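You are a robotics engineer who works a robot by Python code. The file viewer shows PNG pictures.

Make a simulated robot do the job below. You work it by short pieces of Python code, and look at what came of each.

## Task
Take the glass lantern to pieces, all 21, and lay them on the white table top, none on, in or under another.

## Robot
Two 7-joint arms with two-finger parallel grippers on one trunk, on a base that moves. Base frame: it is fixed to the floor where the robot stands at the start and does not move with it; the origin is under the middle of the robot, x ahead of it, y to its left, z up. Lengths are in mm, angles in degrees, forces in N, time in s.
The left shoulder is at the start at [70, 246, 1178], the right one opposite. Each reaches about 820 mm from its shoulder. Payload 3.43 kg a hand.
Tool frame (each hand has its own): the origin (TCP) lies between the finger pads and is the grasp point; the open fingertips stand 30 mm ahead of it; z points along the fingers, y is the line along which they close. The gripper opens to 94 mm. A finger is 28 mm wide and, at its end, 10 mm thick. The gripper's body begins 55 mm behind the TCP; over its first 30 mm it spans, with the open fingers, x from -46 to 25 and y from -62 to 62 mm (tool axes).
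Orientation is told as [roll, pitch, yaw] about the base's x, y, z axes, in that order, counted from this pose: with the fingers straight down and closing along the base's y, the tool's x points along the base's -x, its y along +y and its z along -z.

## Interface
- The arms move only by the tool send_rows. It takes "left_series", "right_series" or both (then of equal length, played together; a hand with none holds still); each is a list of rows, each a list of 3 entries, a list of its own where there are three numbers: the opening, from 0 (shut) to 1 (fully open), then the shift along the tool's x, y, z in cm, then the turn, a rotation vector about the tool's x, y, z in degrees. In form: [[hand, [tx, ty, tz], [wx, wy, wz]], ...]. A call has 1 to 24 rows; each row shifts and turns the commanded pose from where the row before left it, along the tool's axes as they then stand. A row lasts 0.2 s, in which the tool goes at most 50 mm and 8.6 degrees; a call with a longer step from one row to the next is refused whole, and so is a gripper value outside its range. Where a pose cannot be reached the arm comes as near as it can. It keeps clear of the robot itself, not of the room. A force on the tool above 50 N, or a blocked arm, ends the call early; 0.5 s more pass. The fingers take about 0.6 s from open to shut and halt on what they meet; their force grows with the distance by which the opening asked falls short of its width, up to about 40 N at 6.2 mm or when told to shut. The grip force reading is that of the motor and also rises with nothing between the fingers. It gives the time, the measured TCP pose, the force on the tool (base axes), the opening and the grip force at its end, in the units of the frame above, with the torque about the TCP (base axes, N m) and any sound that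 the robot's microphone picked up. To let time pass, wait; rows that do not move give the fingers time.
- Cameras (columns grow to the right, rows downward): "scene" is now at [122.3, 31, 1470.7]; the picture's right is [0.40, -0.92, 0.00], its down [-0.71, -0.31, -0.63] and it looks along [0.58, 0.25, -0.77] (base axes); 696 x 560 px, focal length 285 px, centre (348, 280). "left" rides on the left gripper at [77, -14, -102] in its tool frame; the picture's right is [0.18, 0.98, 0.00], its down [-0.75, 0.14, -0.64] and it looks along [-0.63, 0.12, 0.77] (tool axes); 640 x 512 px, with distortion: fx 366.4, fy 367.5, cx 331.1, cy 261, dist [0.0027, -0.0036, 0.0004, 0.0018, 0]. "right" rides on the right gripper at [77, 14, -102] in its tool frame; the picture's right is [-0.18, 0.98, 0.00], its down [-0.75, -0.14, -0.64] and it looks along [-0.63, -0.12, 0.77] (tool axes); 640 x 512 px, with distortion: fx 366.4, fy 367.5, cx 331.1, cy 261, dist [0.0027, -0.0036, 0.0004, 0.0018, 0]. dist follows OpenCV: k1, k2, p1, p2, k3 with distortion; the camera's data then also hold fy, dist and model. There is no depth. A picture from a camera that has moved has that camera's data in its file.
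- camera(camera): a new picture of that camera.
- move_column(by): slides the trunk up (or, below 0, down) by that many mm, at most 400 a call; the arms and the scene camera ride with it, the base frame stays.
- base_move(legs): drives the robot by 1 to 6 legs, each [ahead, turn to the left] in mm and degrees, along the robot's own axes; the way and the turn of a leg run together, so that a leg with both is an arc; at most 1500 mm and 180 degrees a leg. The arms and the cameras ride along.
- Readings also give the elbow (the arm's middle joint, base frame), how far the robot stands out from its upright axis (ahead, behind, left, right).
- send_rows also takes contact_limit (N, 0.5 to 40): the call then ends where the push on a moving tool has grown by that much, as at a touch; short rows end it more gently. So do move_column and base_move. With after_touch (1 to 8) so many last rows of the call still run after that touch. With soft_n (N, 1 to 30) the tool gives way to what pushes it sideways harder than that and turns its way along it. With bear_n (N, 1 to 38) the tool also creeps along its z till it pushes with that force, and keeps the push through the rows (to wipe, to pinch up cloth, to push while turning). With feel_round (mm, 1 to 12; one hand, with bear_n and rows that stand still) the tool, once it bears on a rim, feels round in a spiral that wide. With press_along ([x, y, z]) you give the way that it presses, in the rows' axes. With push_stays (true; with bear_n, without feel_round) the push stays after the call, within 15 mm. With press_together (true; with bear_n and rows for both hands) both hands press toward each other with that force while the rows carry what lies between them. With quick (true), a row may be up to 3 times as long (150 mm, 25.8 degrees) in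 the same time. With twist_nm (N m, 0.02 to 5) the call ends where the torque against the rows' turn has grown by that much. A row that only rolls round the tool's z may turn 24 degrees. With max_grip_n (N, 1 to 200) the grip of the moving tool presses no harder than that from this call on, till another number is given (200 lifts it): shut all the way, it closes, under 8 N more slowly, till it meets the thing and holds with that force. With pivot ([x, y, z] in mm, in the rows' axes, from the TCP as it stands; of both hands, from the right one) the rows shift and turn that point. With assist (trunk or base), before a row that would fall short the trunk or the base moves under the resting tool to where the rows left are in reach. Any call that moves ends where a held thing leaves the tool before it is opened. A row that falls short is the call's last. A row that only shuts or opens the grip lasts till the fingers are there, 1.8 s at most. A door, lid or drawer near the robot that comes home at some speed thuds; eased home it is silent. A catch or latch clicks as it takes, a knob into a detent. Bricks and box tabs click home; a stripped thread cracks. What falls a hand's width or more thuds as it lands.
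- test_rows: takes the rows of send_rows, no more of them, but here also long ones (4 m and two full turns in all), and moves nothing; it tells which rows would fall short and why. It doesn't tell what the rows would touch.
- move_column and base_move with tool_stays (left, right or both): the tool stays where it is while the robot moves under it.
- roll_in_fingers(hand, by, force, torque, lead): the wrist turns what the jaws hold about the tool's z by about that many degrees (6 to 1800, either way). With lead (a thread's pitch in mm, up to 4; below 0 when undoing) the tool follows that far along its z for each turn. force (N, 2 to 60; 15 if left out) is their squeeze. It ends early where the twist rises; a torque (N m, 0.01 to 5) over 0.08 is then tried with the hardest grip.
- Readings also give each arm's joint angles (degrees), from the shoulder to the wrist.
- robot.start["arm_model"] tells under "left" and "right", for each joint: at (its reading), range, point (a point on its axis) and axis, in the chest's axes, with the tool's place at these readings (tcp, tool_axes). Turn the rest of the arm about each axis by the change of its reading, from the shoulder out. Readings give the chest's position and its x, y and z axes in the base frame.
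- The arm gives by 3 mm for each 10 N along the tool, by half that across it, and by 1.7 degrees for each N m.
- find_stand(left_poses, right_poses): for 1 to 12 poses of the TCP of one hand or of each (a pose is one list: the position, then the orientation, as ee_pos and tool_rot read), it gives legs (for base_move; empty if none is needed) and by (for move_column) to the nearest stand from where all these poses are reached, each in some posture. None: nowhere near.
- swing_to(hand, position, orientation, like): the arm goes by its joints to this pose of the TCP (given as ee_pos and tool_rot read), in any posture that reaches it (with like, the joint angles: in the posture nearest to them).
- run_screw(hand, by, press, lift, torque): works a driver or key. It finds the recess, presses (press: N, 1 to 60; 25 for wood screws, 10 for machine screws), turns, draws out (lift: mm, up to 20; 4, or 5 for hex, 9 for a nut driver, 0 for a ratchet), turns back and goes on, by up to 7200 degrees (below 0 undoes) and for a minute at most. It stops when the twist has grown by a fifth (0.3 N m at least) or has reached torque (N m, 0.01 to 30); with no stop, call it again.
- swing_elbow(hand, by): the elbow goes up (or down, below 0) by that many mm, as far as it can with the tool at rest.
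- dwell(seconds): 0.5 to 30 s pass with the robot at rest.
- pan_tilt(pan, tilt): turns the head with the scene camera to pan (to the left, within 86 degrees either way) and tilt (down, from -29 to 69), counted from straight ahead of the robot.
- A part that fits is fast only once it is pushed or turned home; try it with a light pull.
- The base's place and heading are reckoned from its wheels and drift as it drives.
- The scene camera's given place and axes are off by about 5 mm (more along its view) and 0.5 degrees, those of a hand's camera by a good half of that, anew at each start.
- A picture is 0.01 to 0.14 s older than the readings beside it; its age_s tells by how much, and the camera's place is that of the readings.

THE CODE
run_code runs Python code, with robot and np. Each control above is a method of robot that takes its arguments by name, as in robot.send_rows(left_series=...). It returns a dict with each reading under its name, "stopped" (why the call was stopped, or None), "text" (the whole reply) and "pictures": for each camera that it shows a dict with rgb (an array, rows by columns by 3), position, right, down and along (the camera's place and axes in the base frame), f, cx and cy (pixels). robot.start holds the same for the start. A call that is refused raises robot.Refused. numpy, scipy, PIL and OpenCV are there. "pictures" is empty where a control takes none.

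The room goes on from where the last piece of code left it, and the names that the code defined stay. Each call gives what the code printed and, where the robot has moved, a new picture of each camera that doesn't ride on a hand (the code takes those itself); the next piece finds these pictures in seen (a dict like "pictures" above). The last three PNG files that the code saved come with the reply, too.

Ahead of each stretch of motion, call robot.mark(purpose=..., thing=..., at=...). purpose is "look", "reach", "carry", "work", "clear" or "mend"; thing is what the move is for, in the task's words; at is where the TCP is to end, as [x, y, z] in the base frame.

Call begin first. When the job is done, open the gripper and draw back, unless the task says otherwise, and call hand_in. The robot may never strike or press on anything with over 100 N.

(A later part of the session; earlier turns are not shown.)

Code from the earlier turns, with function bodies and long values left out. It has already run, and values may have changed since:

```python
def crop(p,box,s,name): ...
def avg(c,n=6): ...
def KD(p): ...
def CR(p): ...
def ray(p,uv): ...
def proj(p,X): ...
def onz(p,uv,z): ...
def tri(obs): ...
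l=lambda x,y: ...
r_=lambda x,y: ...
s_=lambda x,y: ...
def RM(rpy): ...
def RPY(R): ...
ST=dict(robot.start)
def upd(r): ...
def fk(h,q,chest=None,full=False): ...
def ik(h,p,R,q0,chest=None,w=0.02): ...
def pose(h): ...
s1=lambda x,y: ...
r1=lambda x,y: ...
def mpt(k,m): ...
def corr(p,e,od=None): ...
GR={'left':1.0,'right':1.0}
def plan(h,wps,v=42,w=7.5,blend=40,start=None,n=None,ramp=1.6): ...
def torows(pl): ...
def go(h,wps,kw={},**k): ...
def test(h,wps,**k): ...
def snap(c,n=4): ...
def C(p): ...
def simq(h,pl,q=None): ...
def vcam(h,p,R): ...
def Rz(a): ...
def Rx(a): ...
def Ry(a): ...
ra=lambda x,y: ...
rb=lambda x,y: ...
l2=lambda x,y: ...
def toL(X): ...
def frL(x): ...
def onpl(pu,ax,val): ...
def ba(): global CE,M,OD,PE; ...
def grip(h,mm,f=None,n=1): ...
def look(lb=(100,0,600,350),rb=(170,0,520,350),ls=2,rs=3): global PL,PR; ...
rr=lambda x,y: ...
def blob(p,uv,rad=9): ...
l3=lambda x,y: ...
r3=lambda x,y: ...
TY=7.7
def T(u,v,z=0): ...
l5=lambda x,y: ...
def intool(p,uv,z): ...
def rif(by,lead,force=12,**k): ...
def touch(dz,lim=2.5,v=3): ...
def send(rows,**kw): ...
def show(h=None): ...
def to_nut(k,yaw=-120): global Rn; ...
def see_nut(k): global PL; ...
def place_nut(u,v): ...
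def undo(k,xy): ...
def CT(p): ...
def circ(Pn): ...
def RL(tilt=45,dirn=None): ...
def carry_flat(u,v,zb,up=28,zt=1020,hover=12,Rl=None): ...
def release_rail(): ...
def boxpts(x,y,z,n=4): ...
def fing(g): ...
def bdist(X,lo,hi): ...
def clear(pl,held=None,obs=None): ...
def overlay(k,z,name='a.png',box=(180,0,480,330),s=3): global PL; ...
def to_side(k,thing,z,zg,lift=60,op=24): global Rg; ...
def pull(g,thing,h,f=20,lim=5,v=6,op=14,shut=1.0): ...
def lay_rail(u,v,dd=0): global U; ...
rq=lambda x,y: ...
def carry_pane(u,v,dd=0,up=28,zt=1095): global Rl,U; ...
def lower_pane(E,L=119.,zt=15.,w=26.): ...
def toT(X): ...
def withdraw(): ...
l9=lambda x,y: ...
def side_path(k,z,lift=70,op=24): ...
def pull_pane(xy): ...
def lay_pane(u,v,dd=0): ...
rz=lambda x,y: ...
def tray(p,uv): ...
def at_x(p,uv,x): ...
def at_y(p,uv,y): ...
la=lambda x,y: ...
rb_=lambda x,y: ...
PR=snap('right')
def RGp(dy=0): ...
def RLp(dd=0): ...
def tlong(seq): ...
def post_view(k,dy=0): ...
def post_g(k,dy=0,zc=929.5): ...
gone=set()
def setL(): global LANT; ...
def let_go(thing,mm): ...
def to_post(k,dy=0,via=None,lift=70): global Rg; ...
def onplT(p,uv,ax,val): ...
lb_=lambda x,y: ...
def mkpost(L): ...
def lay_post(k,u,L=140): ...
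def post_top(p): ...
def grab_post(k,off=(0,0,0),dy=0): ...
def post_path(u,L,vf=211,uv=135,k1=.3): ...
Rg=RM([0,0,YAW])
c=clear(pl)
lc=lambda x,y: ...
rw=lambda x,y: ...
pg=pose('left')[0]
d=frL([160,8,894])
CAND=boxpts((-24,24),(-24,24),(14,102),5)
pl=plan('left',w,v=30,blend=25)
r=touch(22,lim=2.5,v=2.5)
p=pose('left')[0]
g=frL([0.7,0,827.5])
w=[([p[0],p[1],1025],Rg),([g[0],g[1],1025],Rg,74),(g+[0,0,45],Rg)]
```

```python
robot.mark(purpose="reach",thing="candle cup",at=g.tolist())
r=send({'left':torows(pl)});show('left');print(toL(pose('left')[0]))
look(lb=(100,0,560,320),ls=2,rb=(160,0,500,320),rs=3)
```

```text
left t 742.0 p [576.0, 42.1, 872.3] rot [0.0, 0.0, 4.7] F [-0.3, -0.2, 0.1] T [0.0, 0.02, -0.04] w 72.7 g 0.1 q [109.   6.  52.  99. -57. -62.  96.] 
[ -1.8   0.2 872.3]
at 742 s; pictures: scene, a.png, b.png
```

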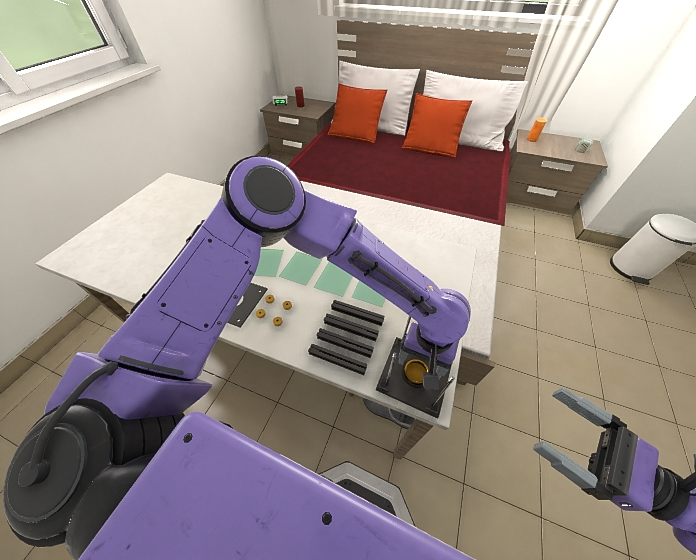

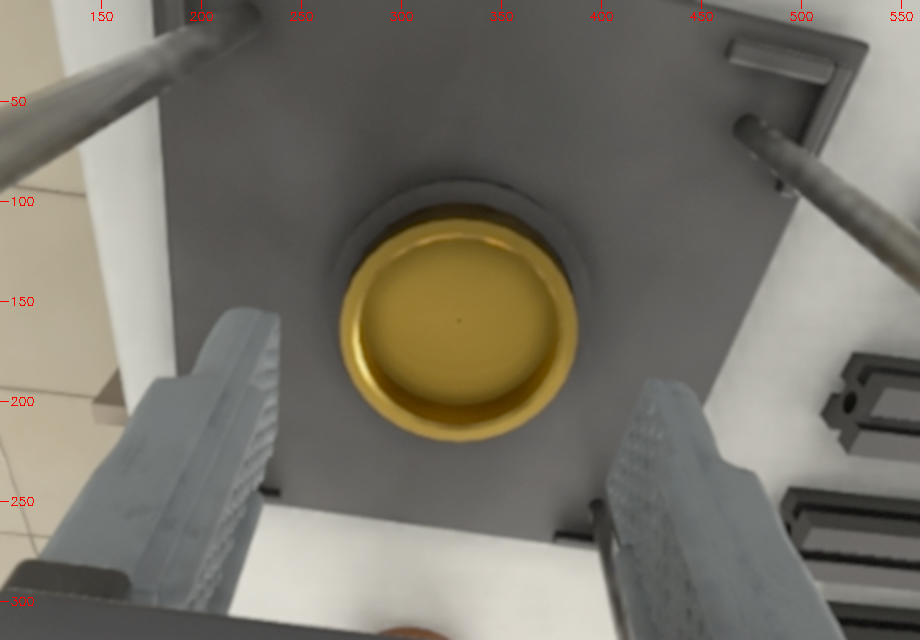

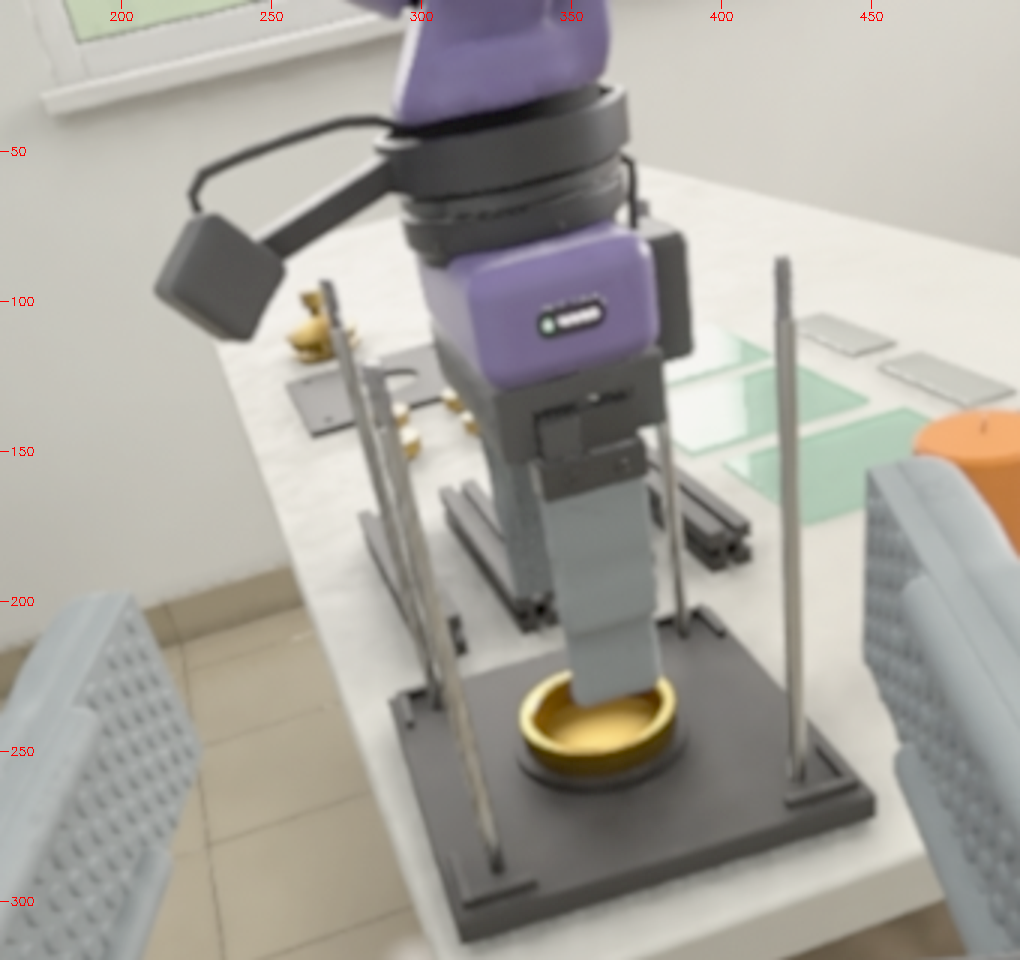

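```python
cc,rr_=circ([toL(onz(CT(PL),l3(*u),805.5)) for u in [(340,330),(375,252),(460,217),(545,252),(578,330),(545,405),(460,442),(375,407)]]);print(cc,rr_)
g=frL([cc[0],cc[1],826.5])
r=go('left',[(g+[0,0,12],Rg,72)],v=12);show('left')
r=go('left',[(g,Rg)],v=4,kw=dict(contact_limit=3));show('left');print(toL(pose('left')[0]))
grip('left',0,20);show('left')
assert 54<ST['left_width']<62
pg=pose('left')[0]
robot.mark(purpose="carry",thing="candle cup",at=T(192,425,37).tolist())
r=go('left',[(pg+[0,0,15],None)],kw=dict(contact_limit=4),v=4);show('left')
look(lb=(100,0,560,320),ls=2,rb=(160,0,500,320),rs=3)
```

```text
[1.7 1.9] 29.577313228261573
left t 743.2 p [581.4, 43.0, 839.5] rot [0.0, 0.0, 4.7] F [0.6, -0.2, -0.3] T [0.0, -0.01, 0.01] w 72.7 g 0.0 q [105.   4.  49.  96. -60. -58.  95.] 
left t 744.6 p [579.1, 44.3, 827.2] rot [0.0, 0.1, 4.2] F [-0.3, 0.7, -0.2] T [0.0, -0.05, 0.02] w 72.7 g 0.1 q [103.   4.  49.  95. -62. -58.  95.] 
[  1.5   2.2 827.2]
left t 745.1 p [579.9, 42.9, 826.2] rot [-0.3, 0.1, 4.3] F [-0.2, -5.3, -0.2] T [-0.1, -0.04, 0.01] w 67.7 g 19.4 q [103.   4.  49.  96. -62. -58.  95.] 
Traceback (most recent call last):
  File "code101", line 6, in <module>
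    assert 54<ST['left_width']<62
           ^^^^^^^^^^^^^^^^^^^^^^
AssertionError
at 745 s; pictures: scene
```

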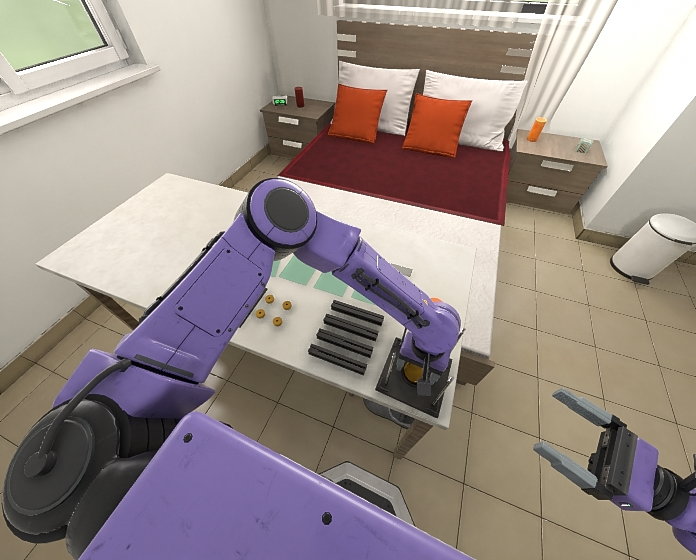

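```python
look(lb=(180,110,480,320),ls=3,rb=(315,200,405,285),rs=10)
```

```text
at 745 s; pictures: a.png, b.png
```

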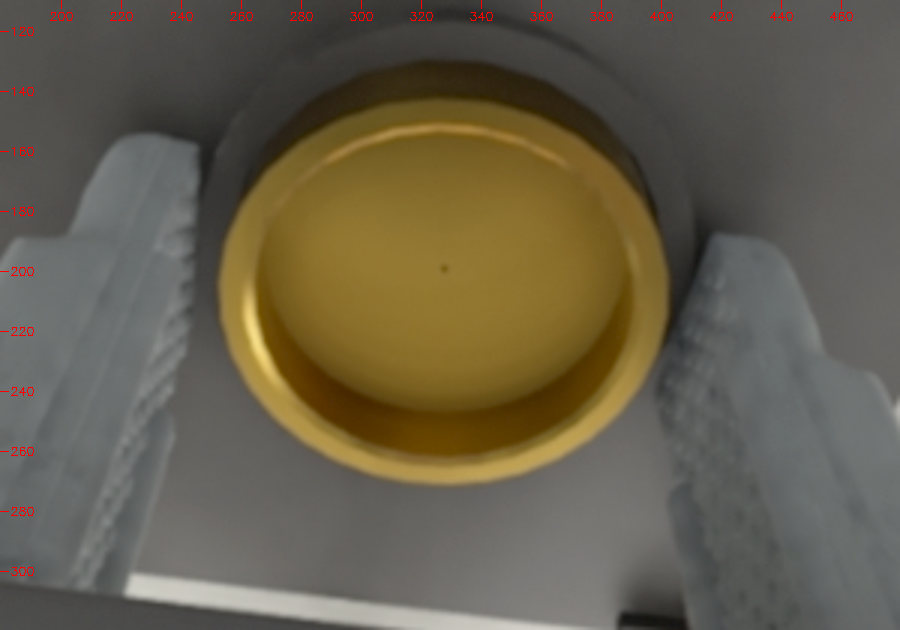

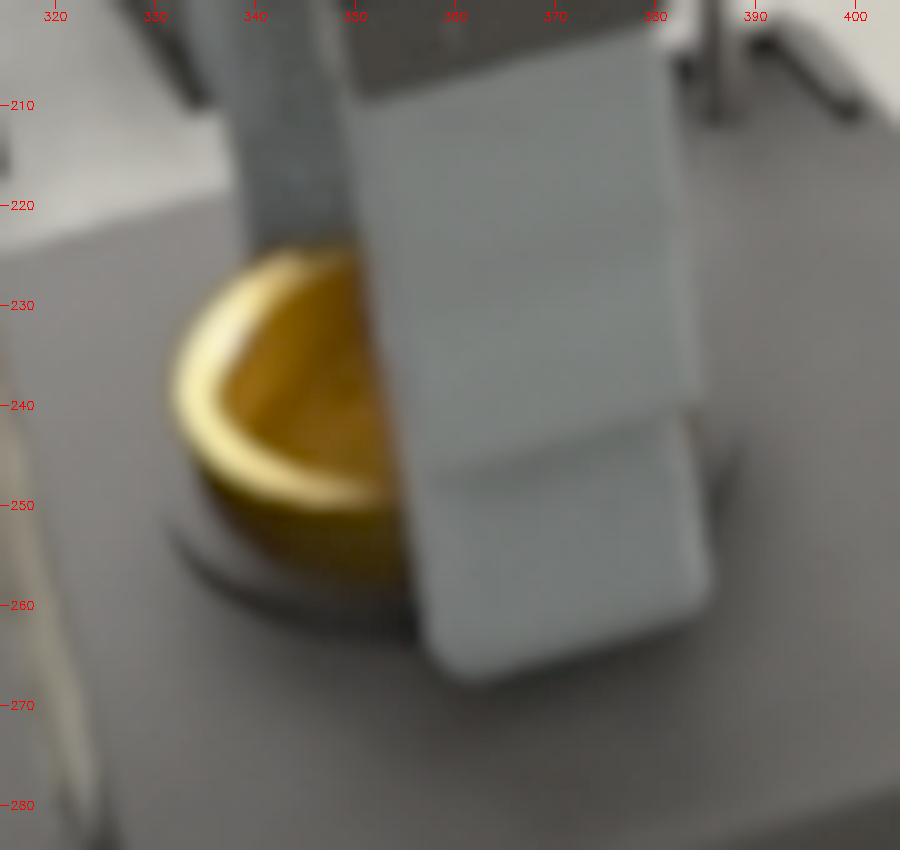

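```python
p=pose('left')[0];g=p+[0,-.3,3.6]
robot.mark(purpose="mend",thing="candle cup",at=g.tolist())
grip('left',74)
go('left',[(g,Rg)],v=4);show('left')
grip('left',0,20);show('left')
assert 54<ST['left_width']<62
pg=pose('left')[0]
robot.mark(purpose="carry",thing="candle cup",at=T(192,425,39).tolist())
r=go('left',[(pg+[0,0,15],None)],kw=dict(contact_limit=4),v=4);show('left')
look(lb=(100,0,560,320),ls=2,rb=(160,0,500,320),rs=3)
```

```text
left t 747.9 p [580.0, 43.9, 830.7] rot [0.3, -0.1, 4.6] F [-0.5, -0.4, 0.1] T [0.02, 0.01, -0.04] w 74.0 g 0.0 q [104.   4.  49.  95. -61. -58.  96.] 
left t 748.8 p [580.1, 42.5, 830.4] rot [0.3, 0.0, 5.0] F [1.6, -3.2, 0.4] T [-0.06, -0.01, -0.05] w 57.8 g 14.7 q [104.   4.  49.  95. -61. -58.  96.] 
left t 750.3 p [578.7, 44.8, 844.5] rot [0.3, 0.0, 5.0] F [0.0, 0.9, -1.2] T [-0.01, -0.01, -0.07] w 57.5 g 19.6 q [106.   4.  49.  97. -59. -59.  96.]
at 750 s; pictures: scene, a.png, b.png
```

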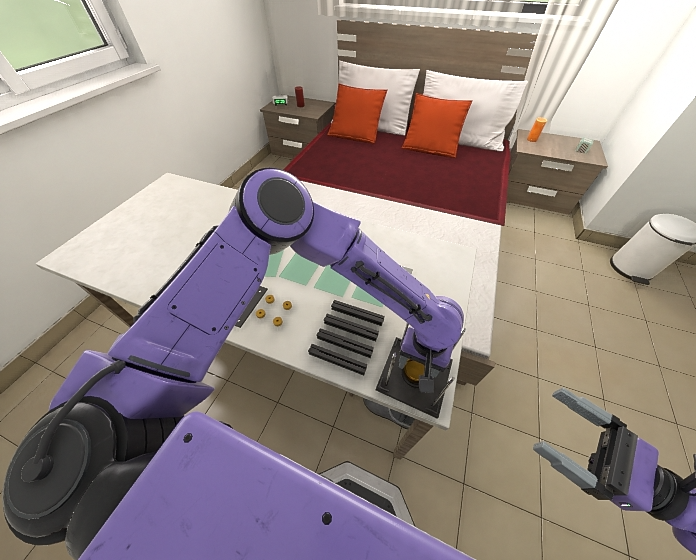

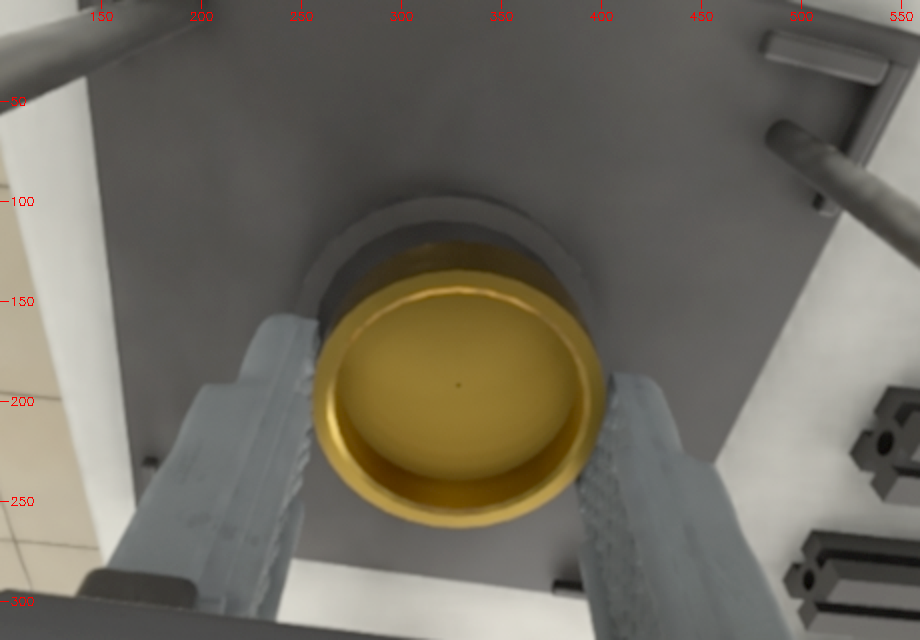

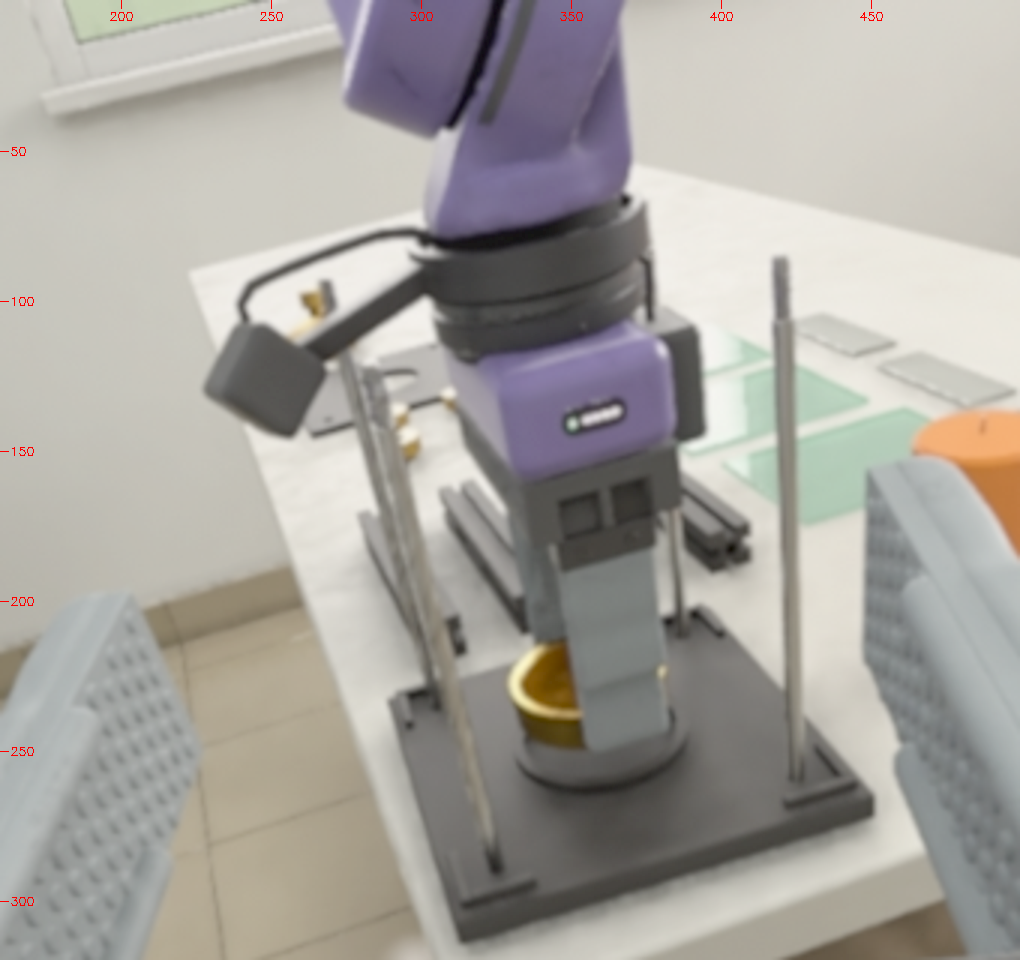

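```python
p=pose('left')[0];d=T(190,428,52);Rd=RM([0,0,TY])
w=[([p[0],p[1],950],Rg),(frL([0,150,945]),Rg),(d+[0,0,60],Rd),(d,Rd)]
pl=plan('left',w,v=36,blend=25,ramp=2);c=clear([(a,b,.62) for a,b,_ in pl],boxpts((-30,30),(-30,30),(24,41),4));print(c[[0,2,4,5]]);assert c[0].min()>9 and c[4][2:].min()>15
t=robot.test_rows(left_series=torows(pl)[:24])['text'];assert 'every row' in t,t
r=send({'left':torows(pl)});show('left');assert not r['stopped']
r=go('left',[(d-[0,0,18],Rd)],v=2.5,kw=dict(contact_limit=2.5));show('left')
look(lb=(60,0,600,330),ls=2,rb=(160,0,500,320),rs=3)
```

```text
[[ 12.  13.  13.  23.  41.  40.  39.  43.  54.  74. 102. 133. 164. 195. 212. 212. 212.]
 [ 18.  27.  35.  35.  35.  41.  36.  39.  61.  87. 117. 149. 180. 212. 224. 217. 216.]
 [  7.  16.  27.  27.  21.  20.  21.  40.  71. 102. 134. 166. 193. 220. 231. 229. 229.]
 [ 23.  32.  59.  95. 126. 127. 126. 124. 121. 112. 103.  94.  85.  75.  47.  20.  11.]]
left t 753.9 p [630.4, 384.5, 831.4] rot [-0.2, 0.2, 7.6] F [-0.8, -0.5, -2.5] T [-0.02, 0.0, 0.04] w 57.5 g 19.9 q [106.  50.  41.  93. -62. -63.  53.] 
>> ["stopped in row 9 (left hand): the force on the tool changed by as much as was asked; the commanded pose now lies on the row's line, as far along as th"]
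left t 756.3 p [628.9, 379.6, 817.4] rot [0.2, -0.4, 7.7] F [-0.8, 0.7, -0.7] T [0.01, 0.01, 0.0] w 57.5 g 19.0 q [104.  49.  40.  92. -64. -60.  54.] STOP
at 756 s; pictures: scene, a.png, b.png
```

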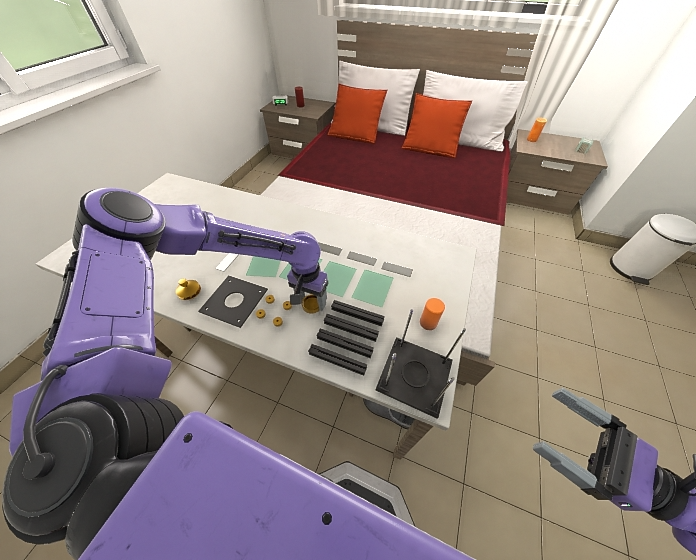

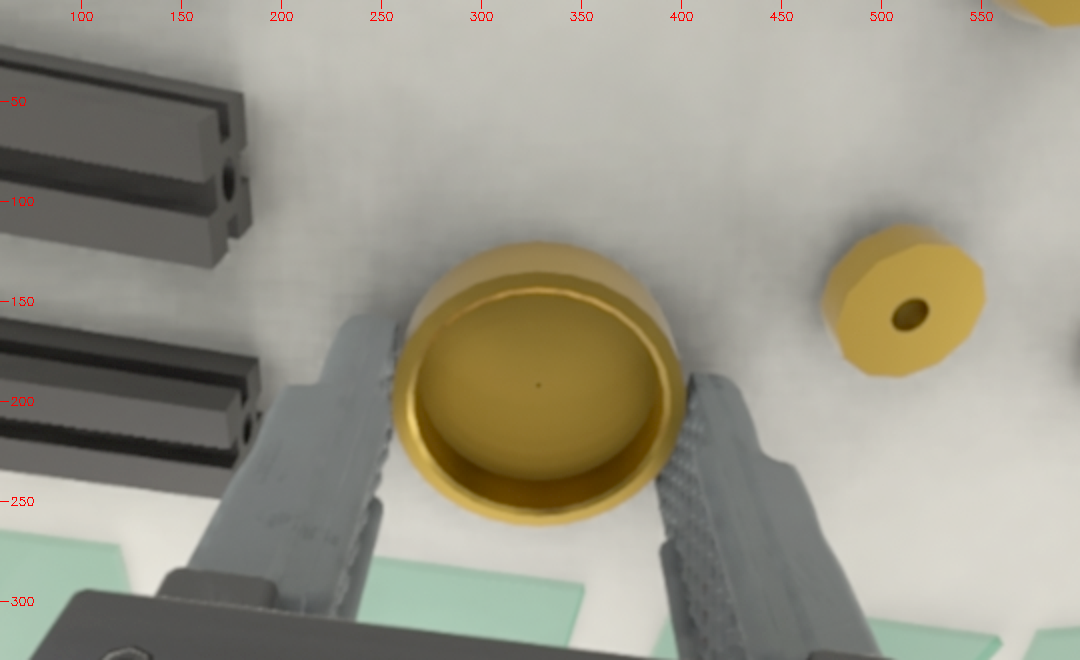

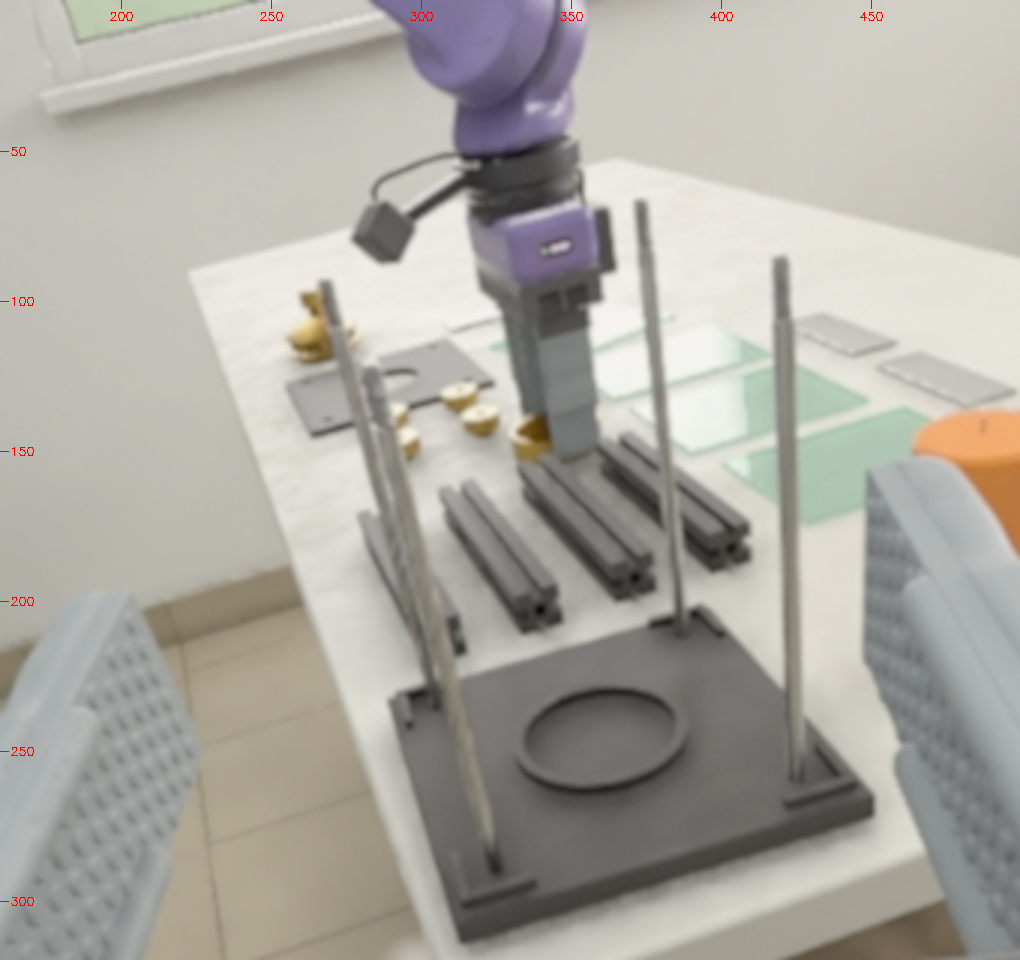

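```python
p=pose('left')[0];e=np.array([540,360,1160.])
robot.mark(purpose="clear",thing="candle cup",at=e.tolist())
grip('left',70)
go('left',[(p+[0,0,70],None),(e,None,94)],v=46);show()
PL=snap('left');PS=snap('scene',8);PR=snap('right')
crop(PL,(0,0,640,340),2,'a.png');crop(PS,(160,220,480,425),4,'b.png');crop(PR,(230,50,570,320),3,'c.png')
```

```text
left t 759.5 p [541.2, 361.9, 1160.7] rot [0.2, -0.2, 7.8] F [-0.3, 0.3, 0.0] T [0.0, -0.01, -0.03] w 92.5 g 0.0 q [ 155.   66.   45.  114.  -22. -120.   82.] 
right t 759.5 p [532.2, -199.5, 967.1] rot [179.3, 87.9, 79.3] F [-0.6, 0.4, 1.2] T [-0.02, 0.02, 0.03] w 94.2 g 0.1 q [ 125.  110.   21.  120.  153.   65. -138.]
at 759 s; pictures: scene, a.png, b.png, c.png
```

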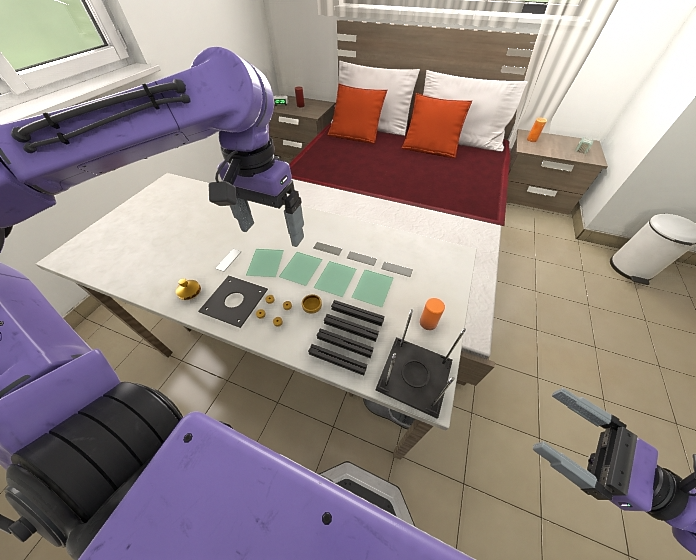

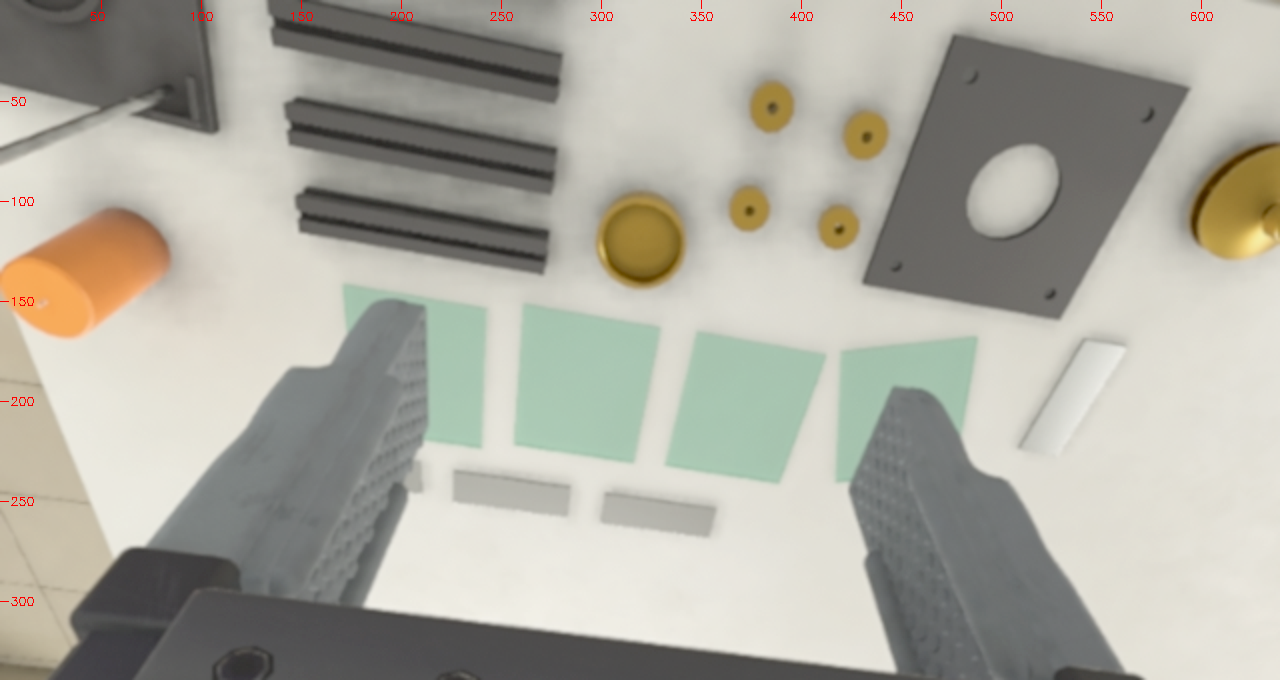

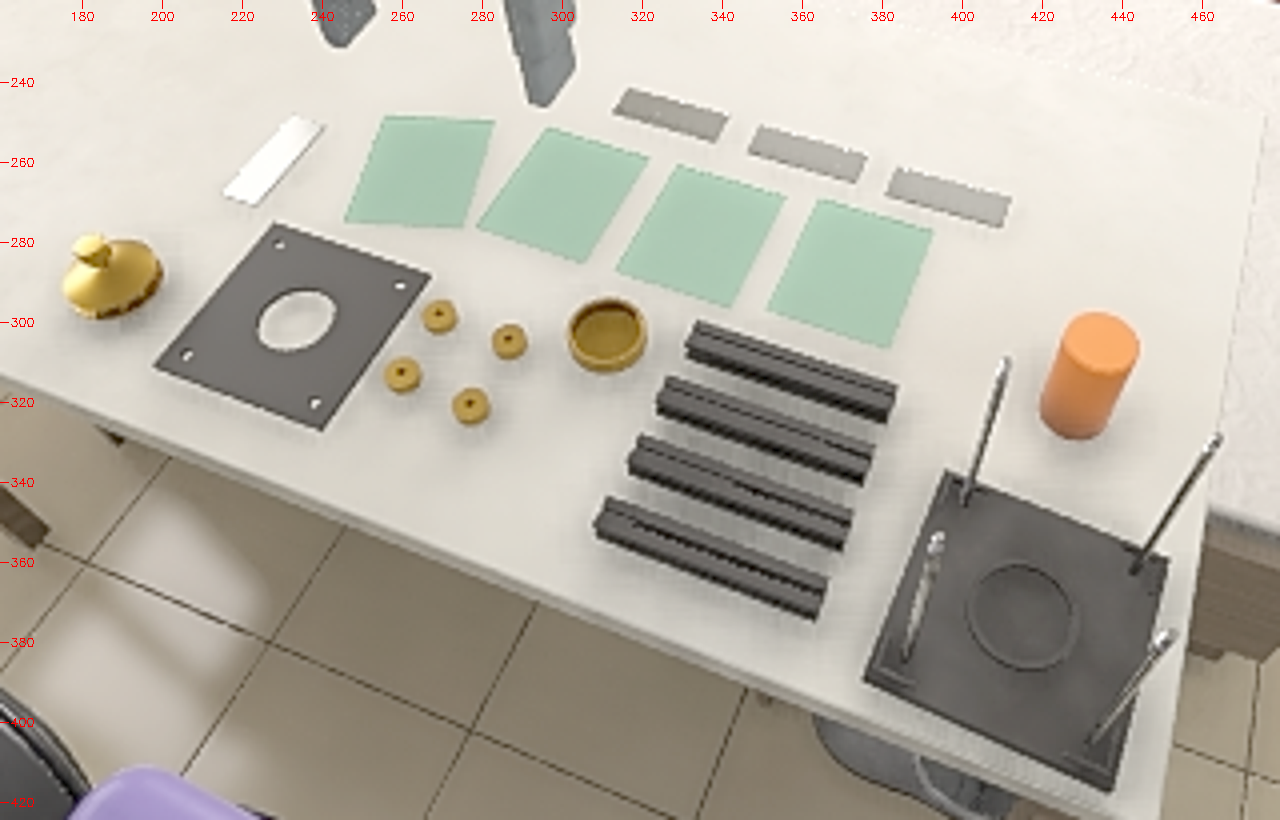

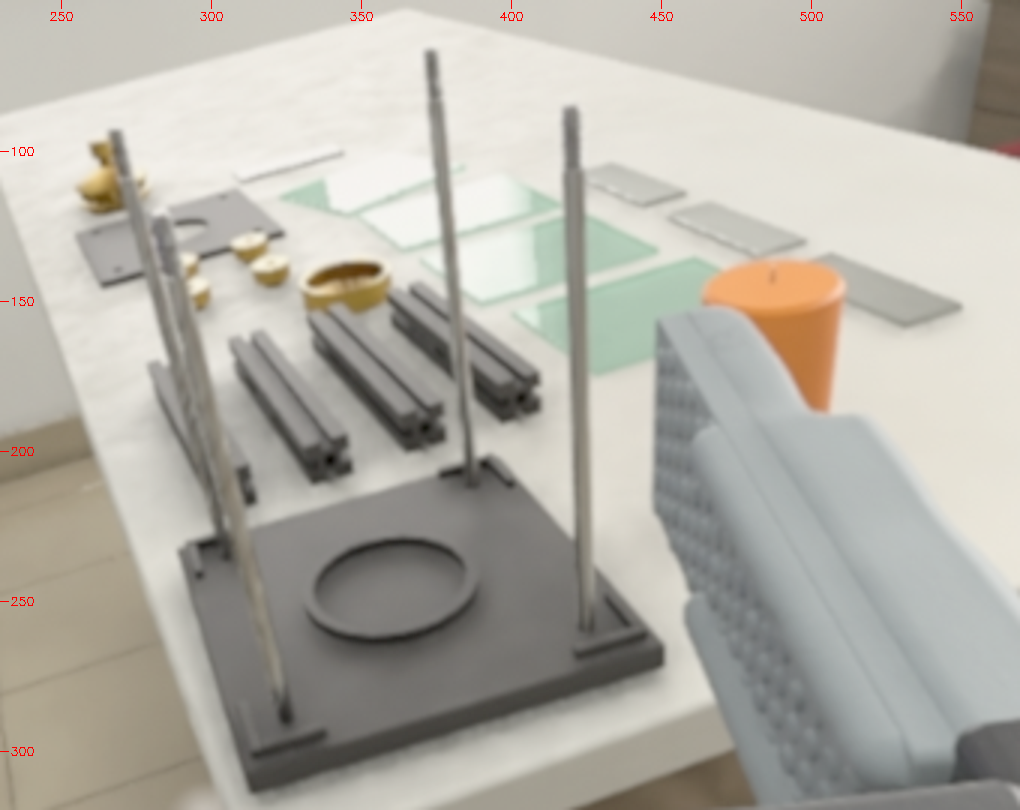

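Request:
hand_in()

```text
Handed in.
```

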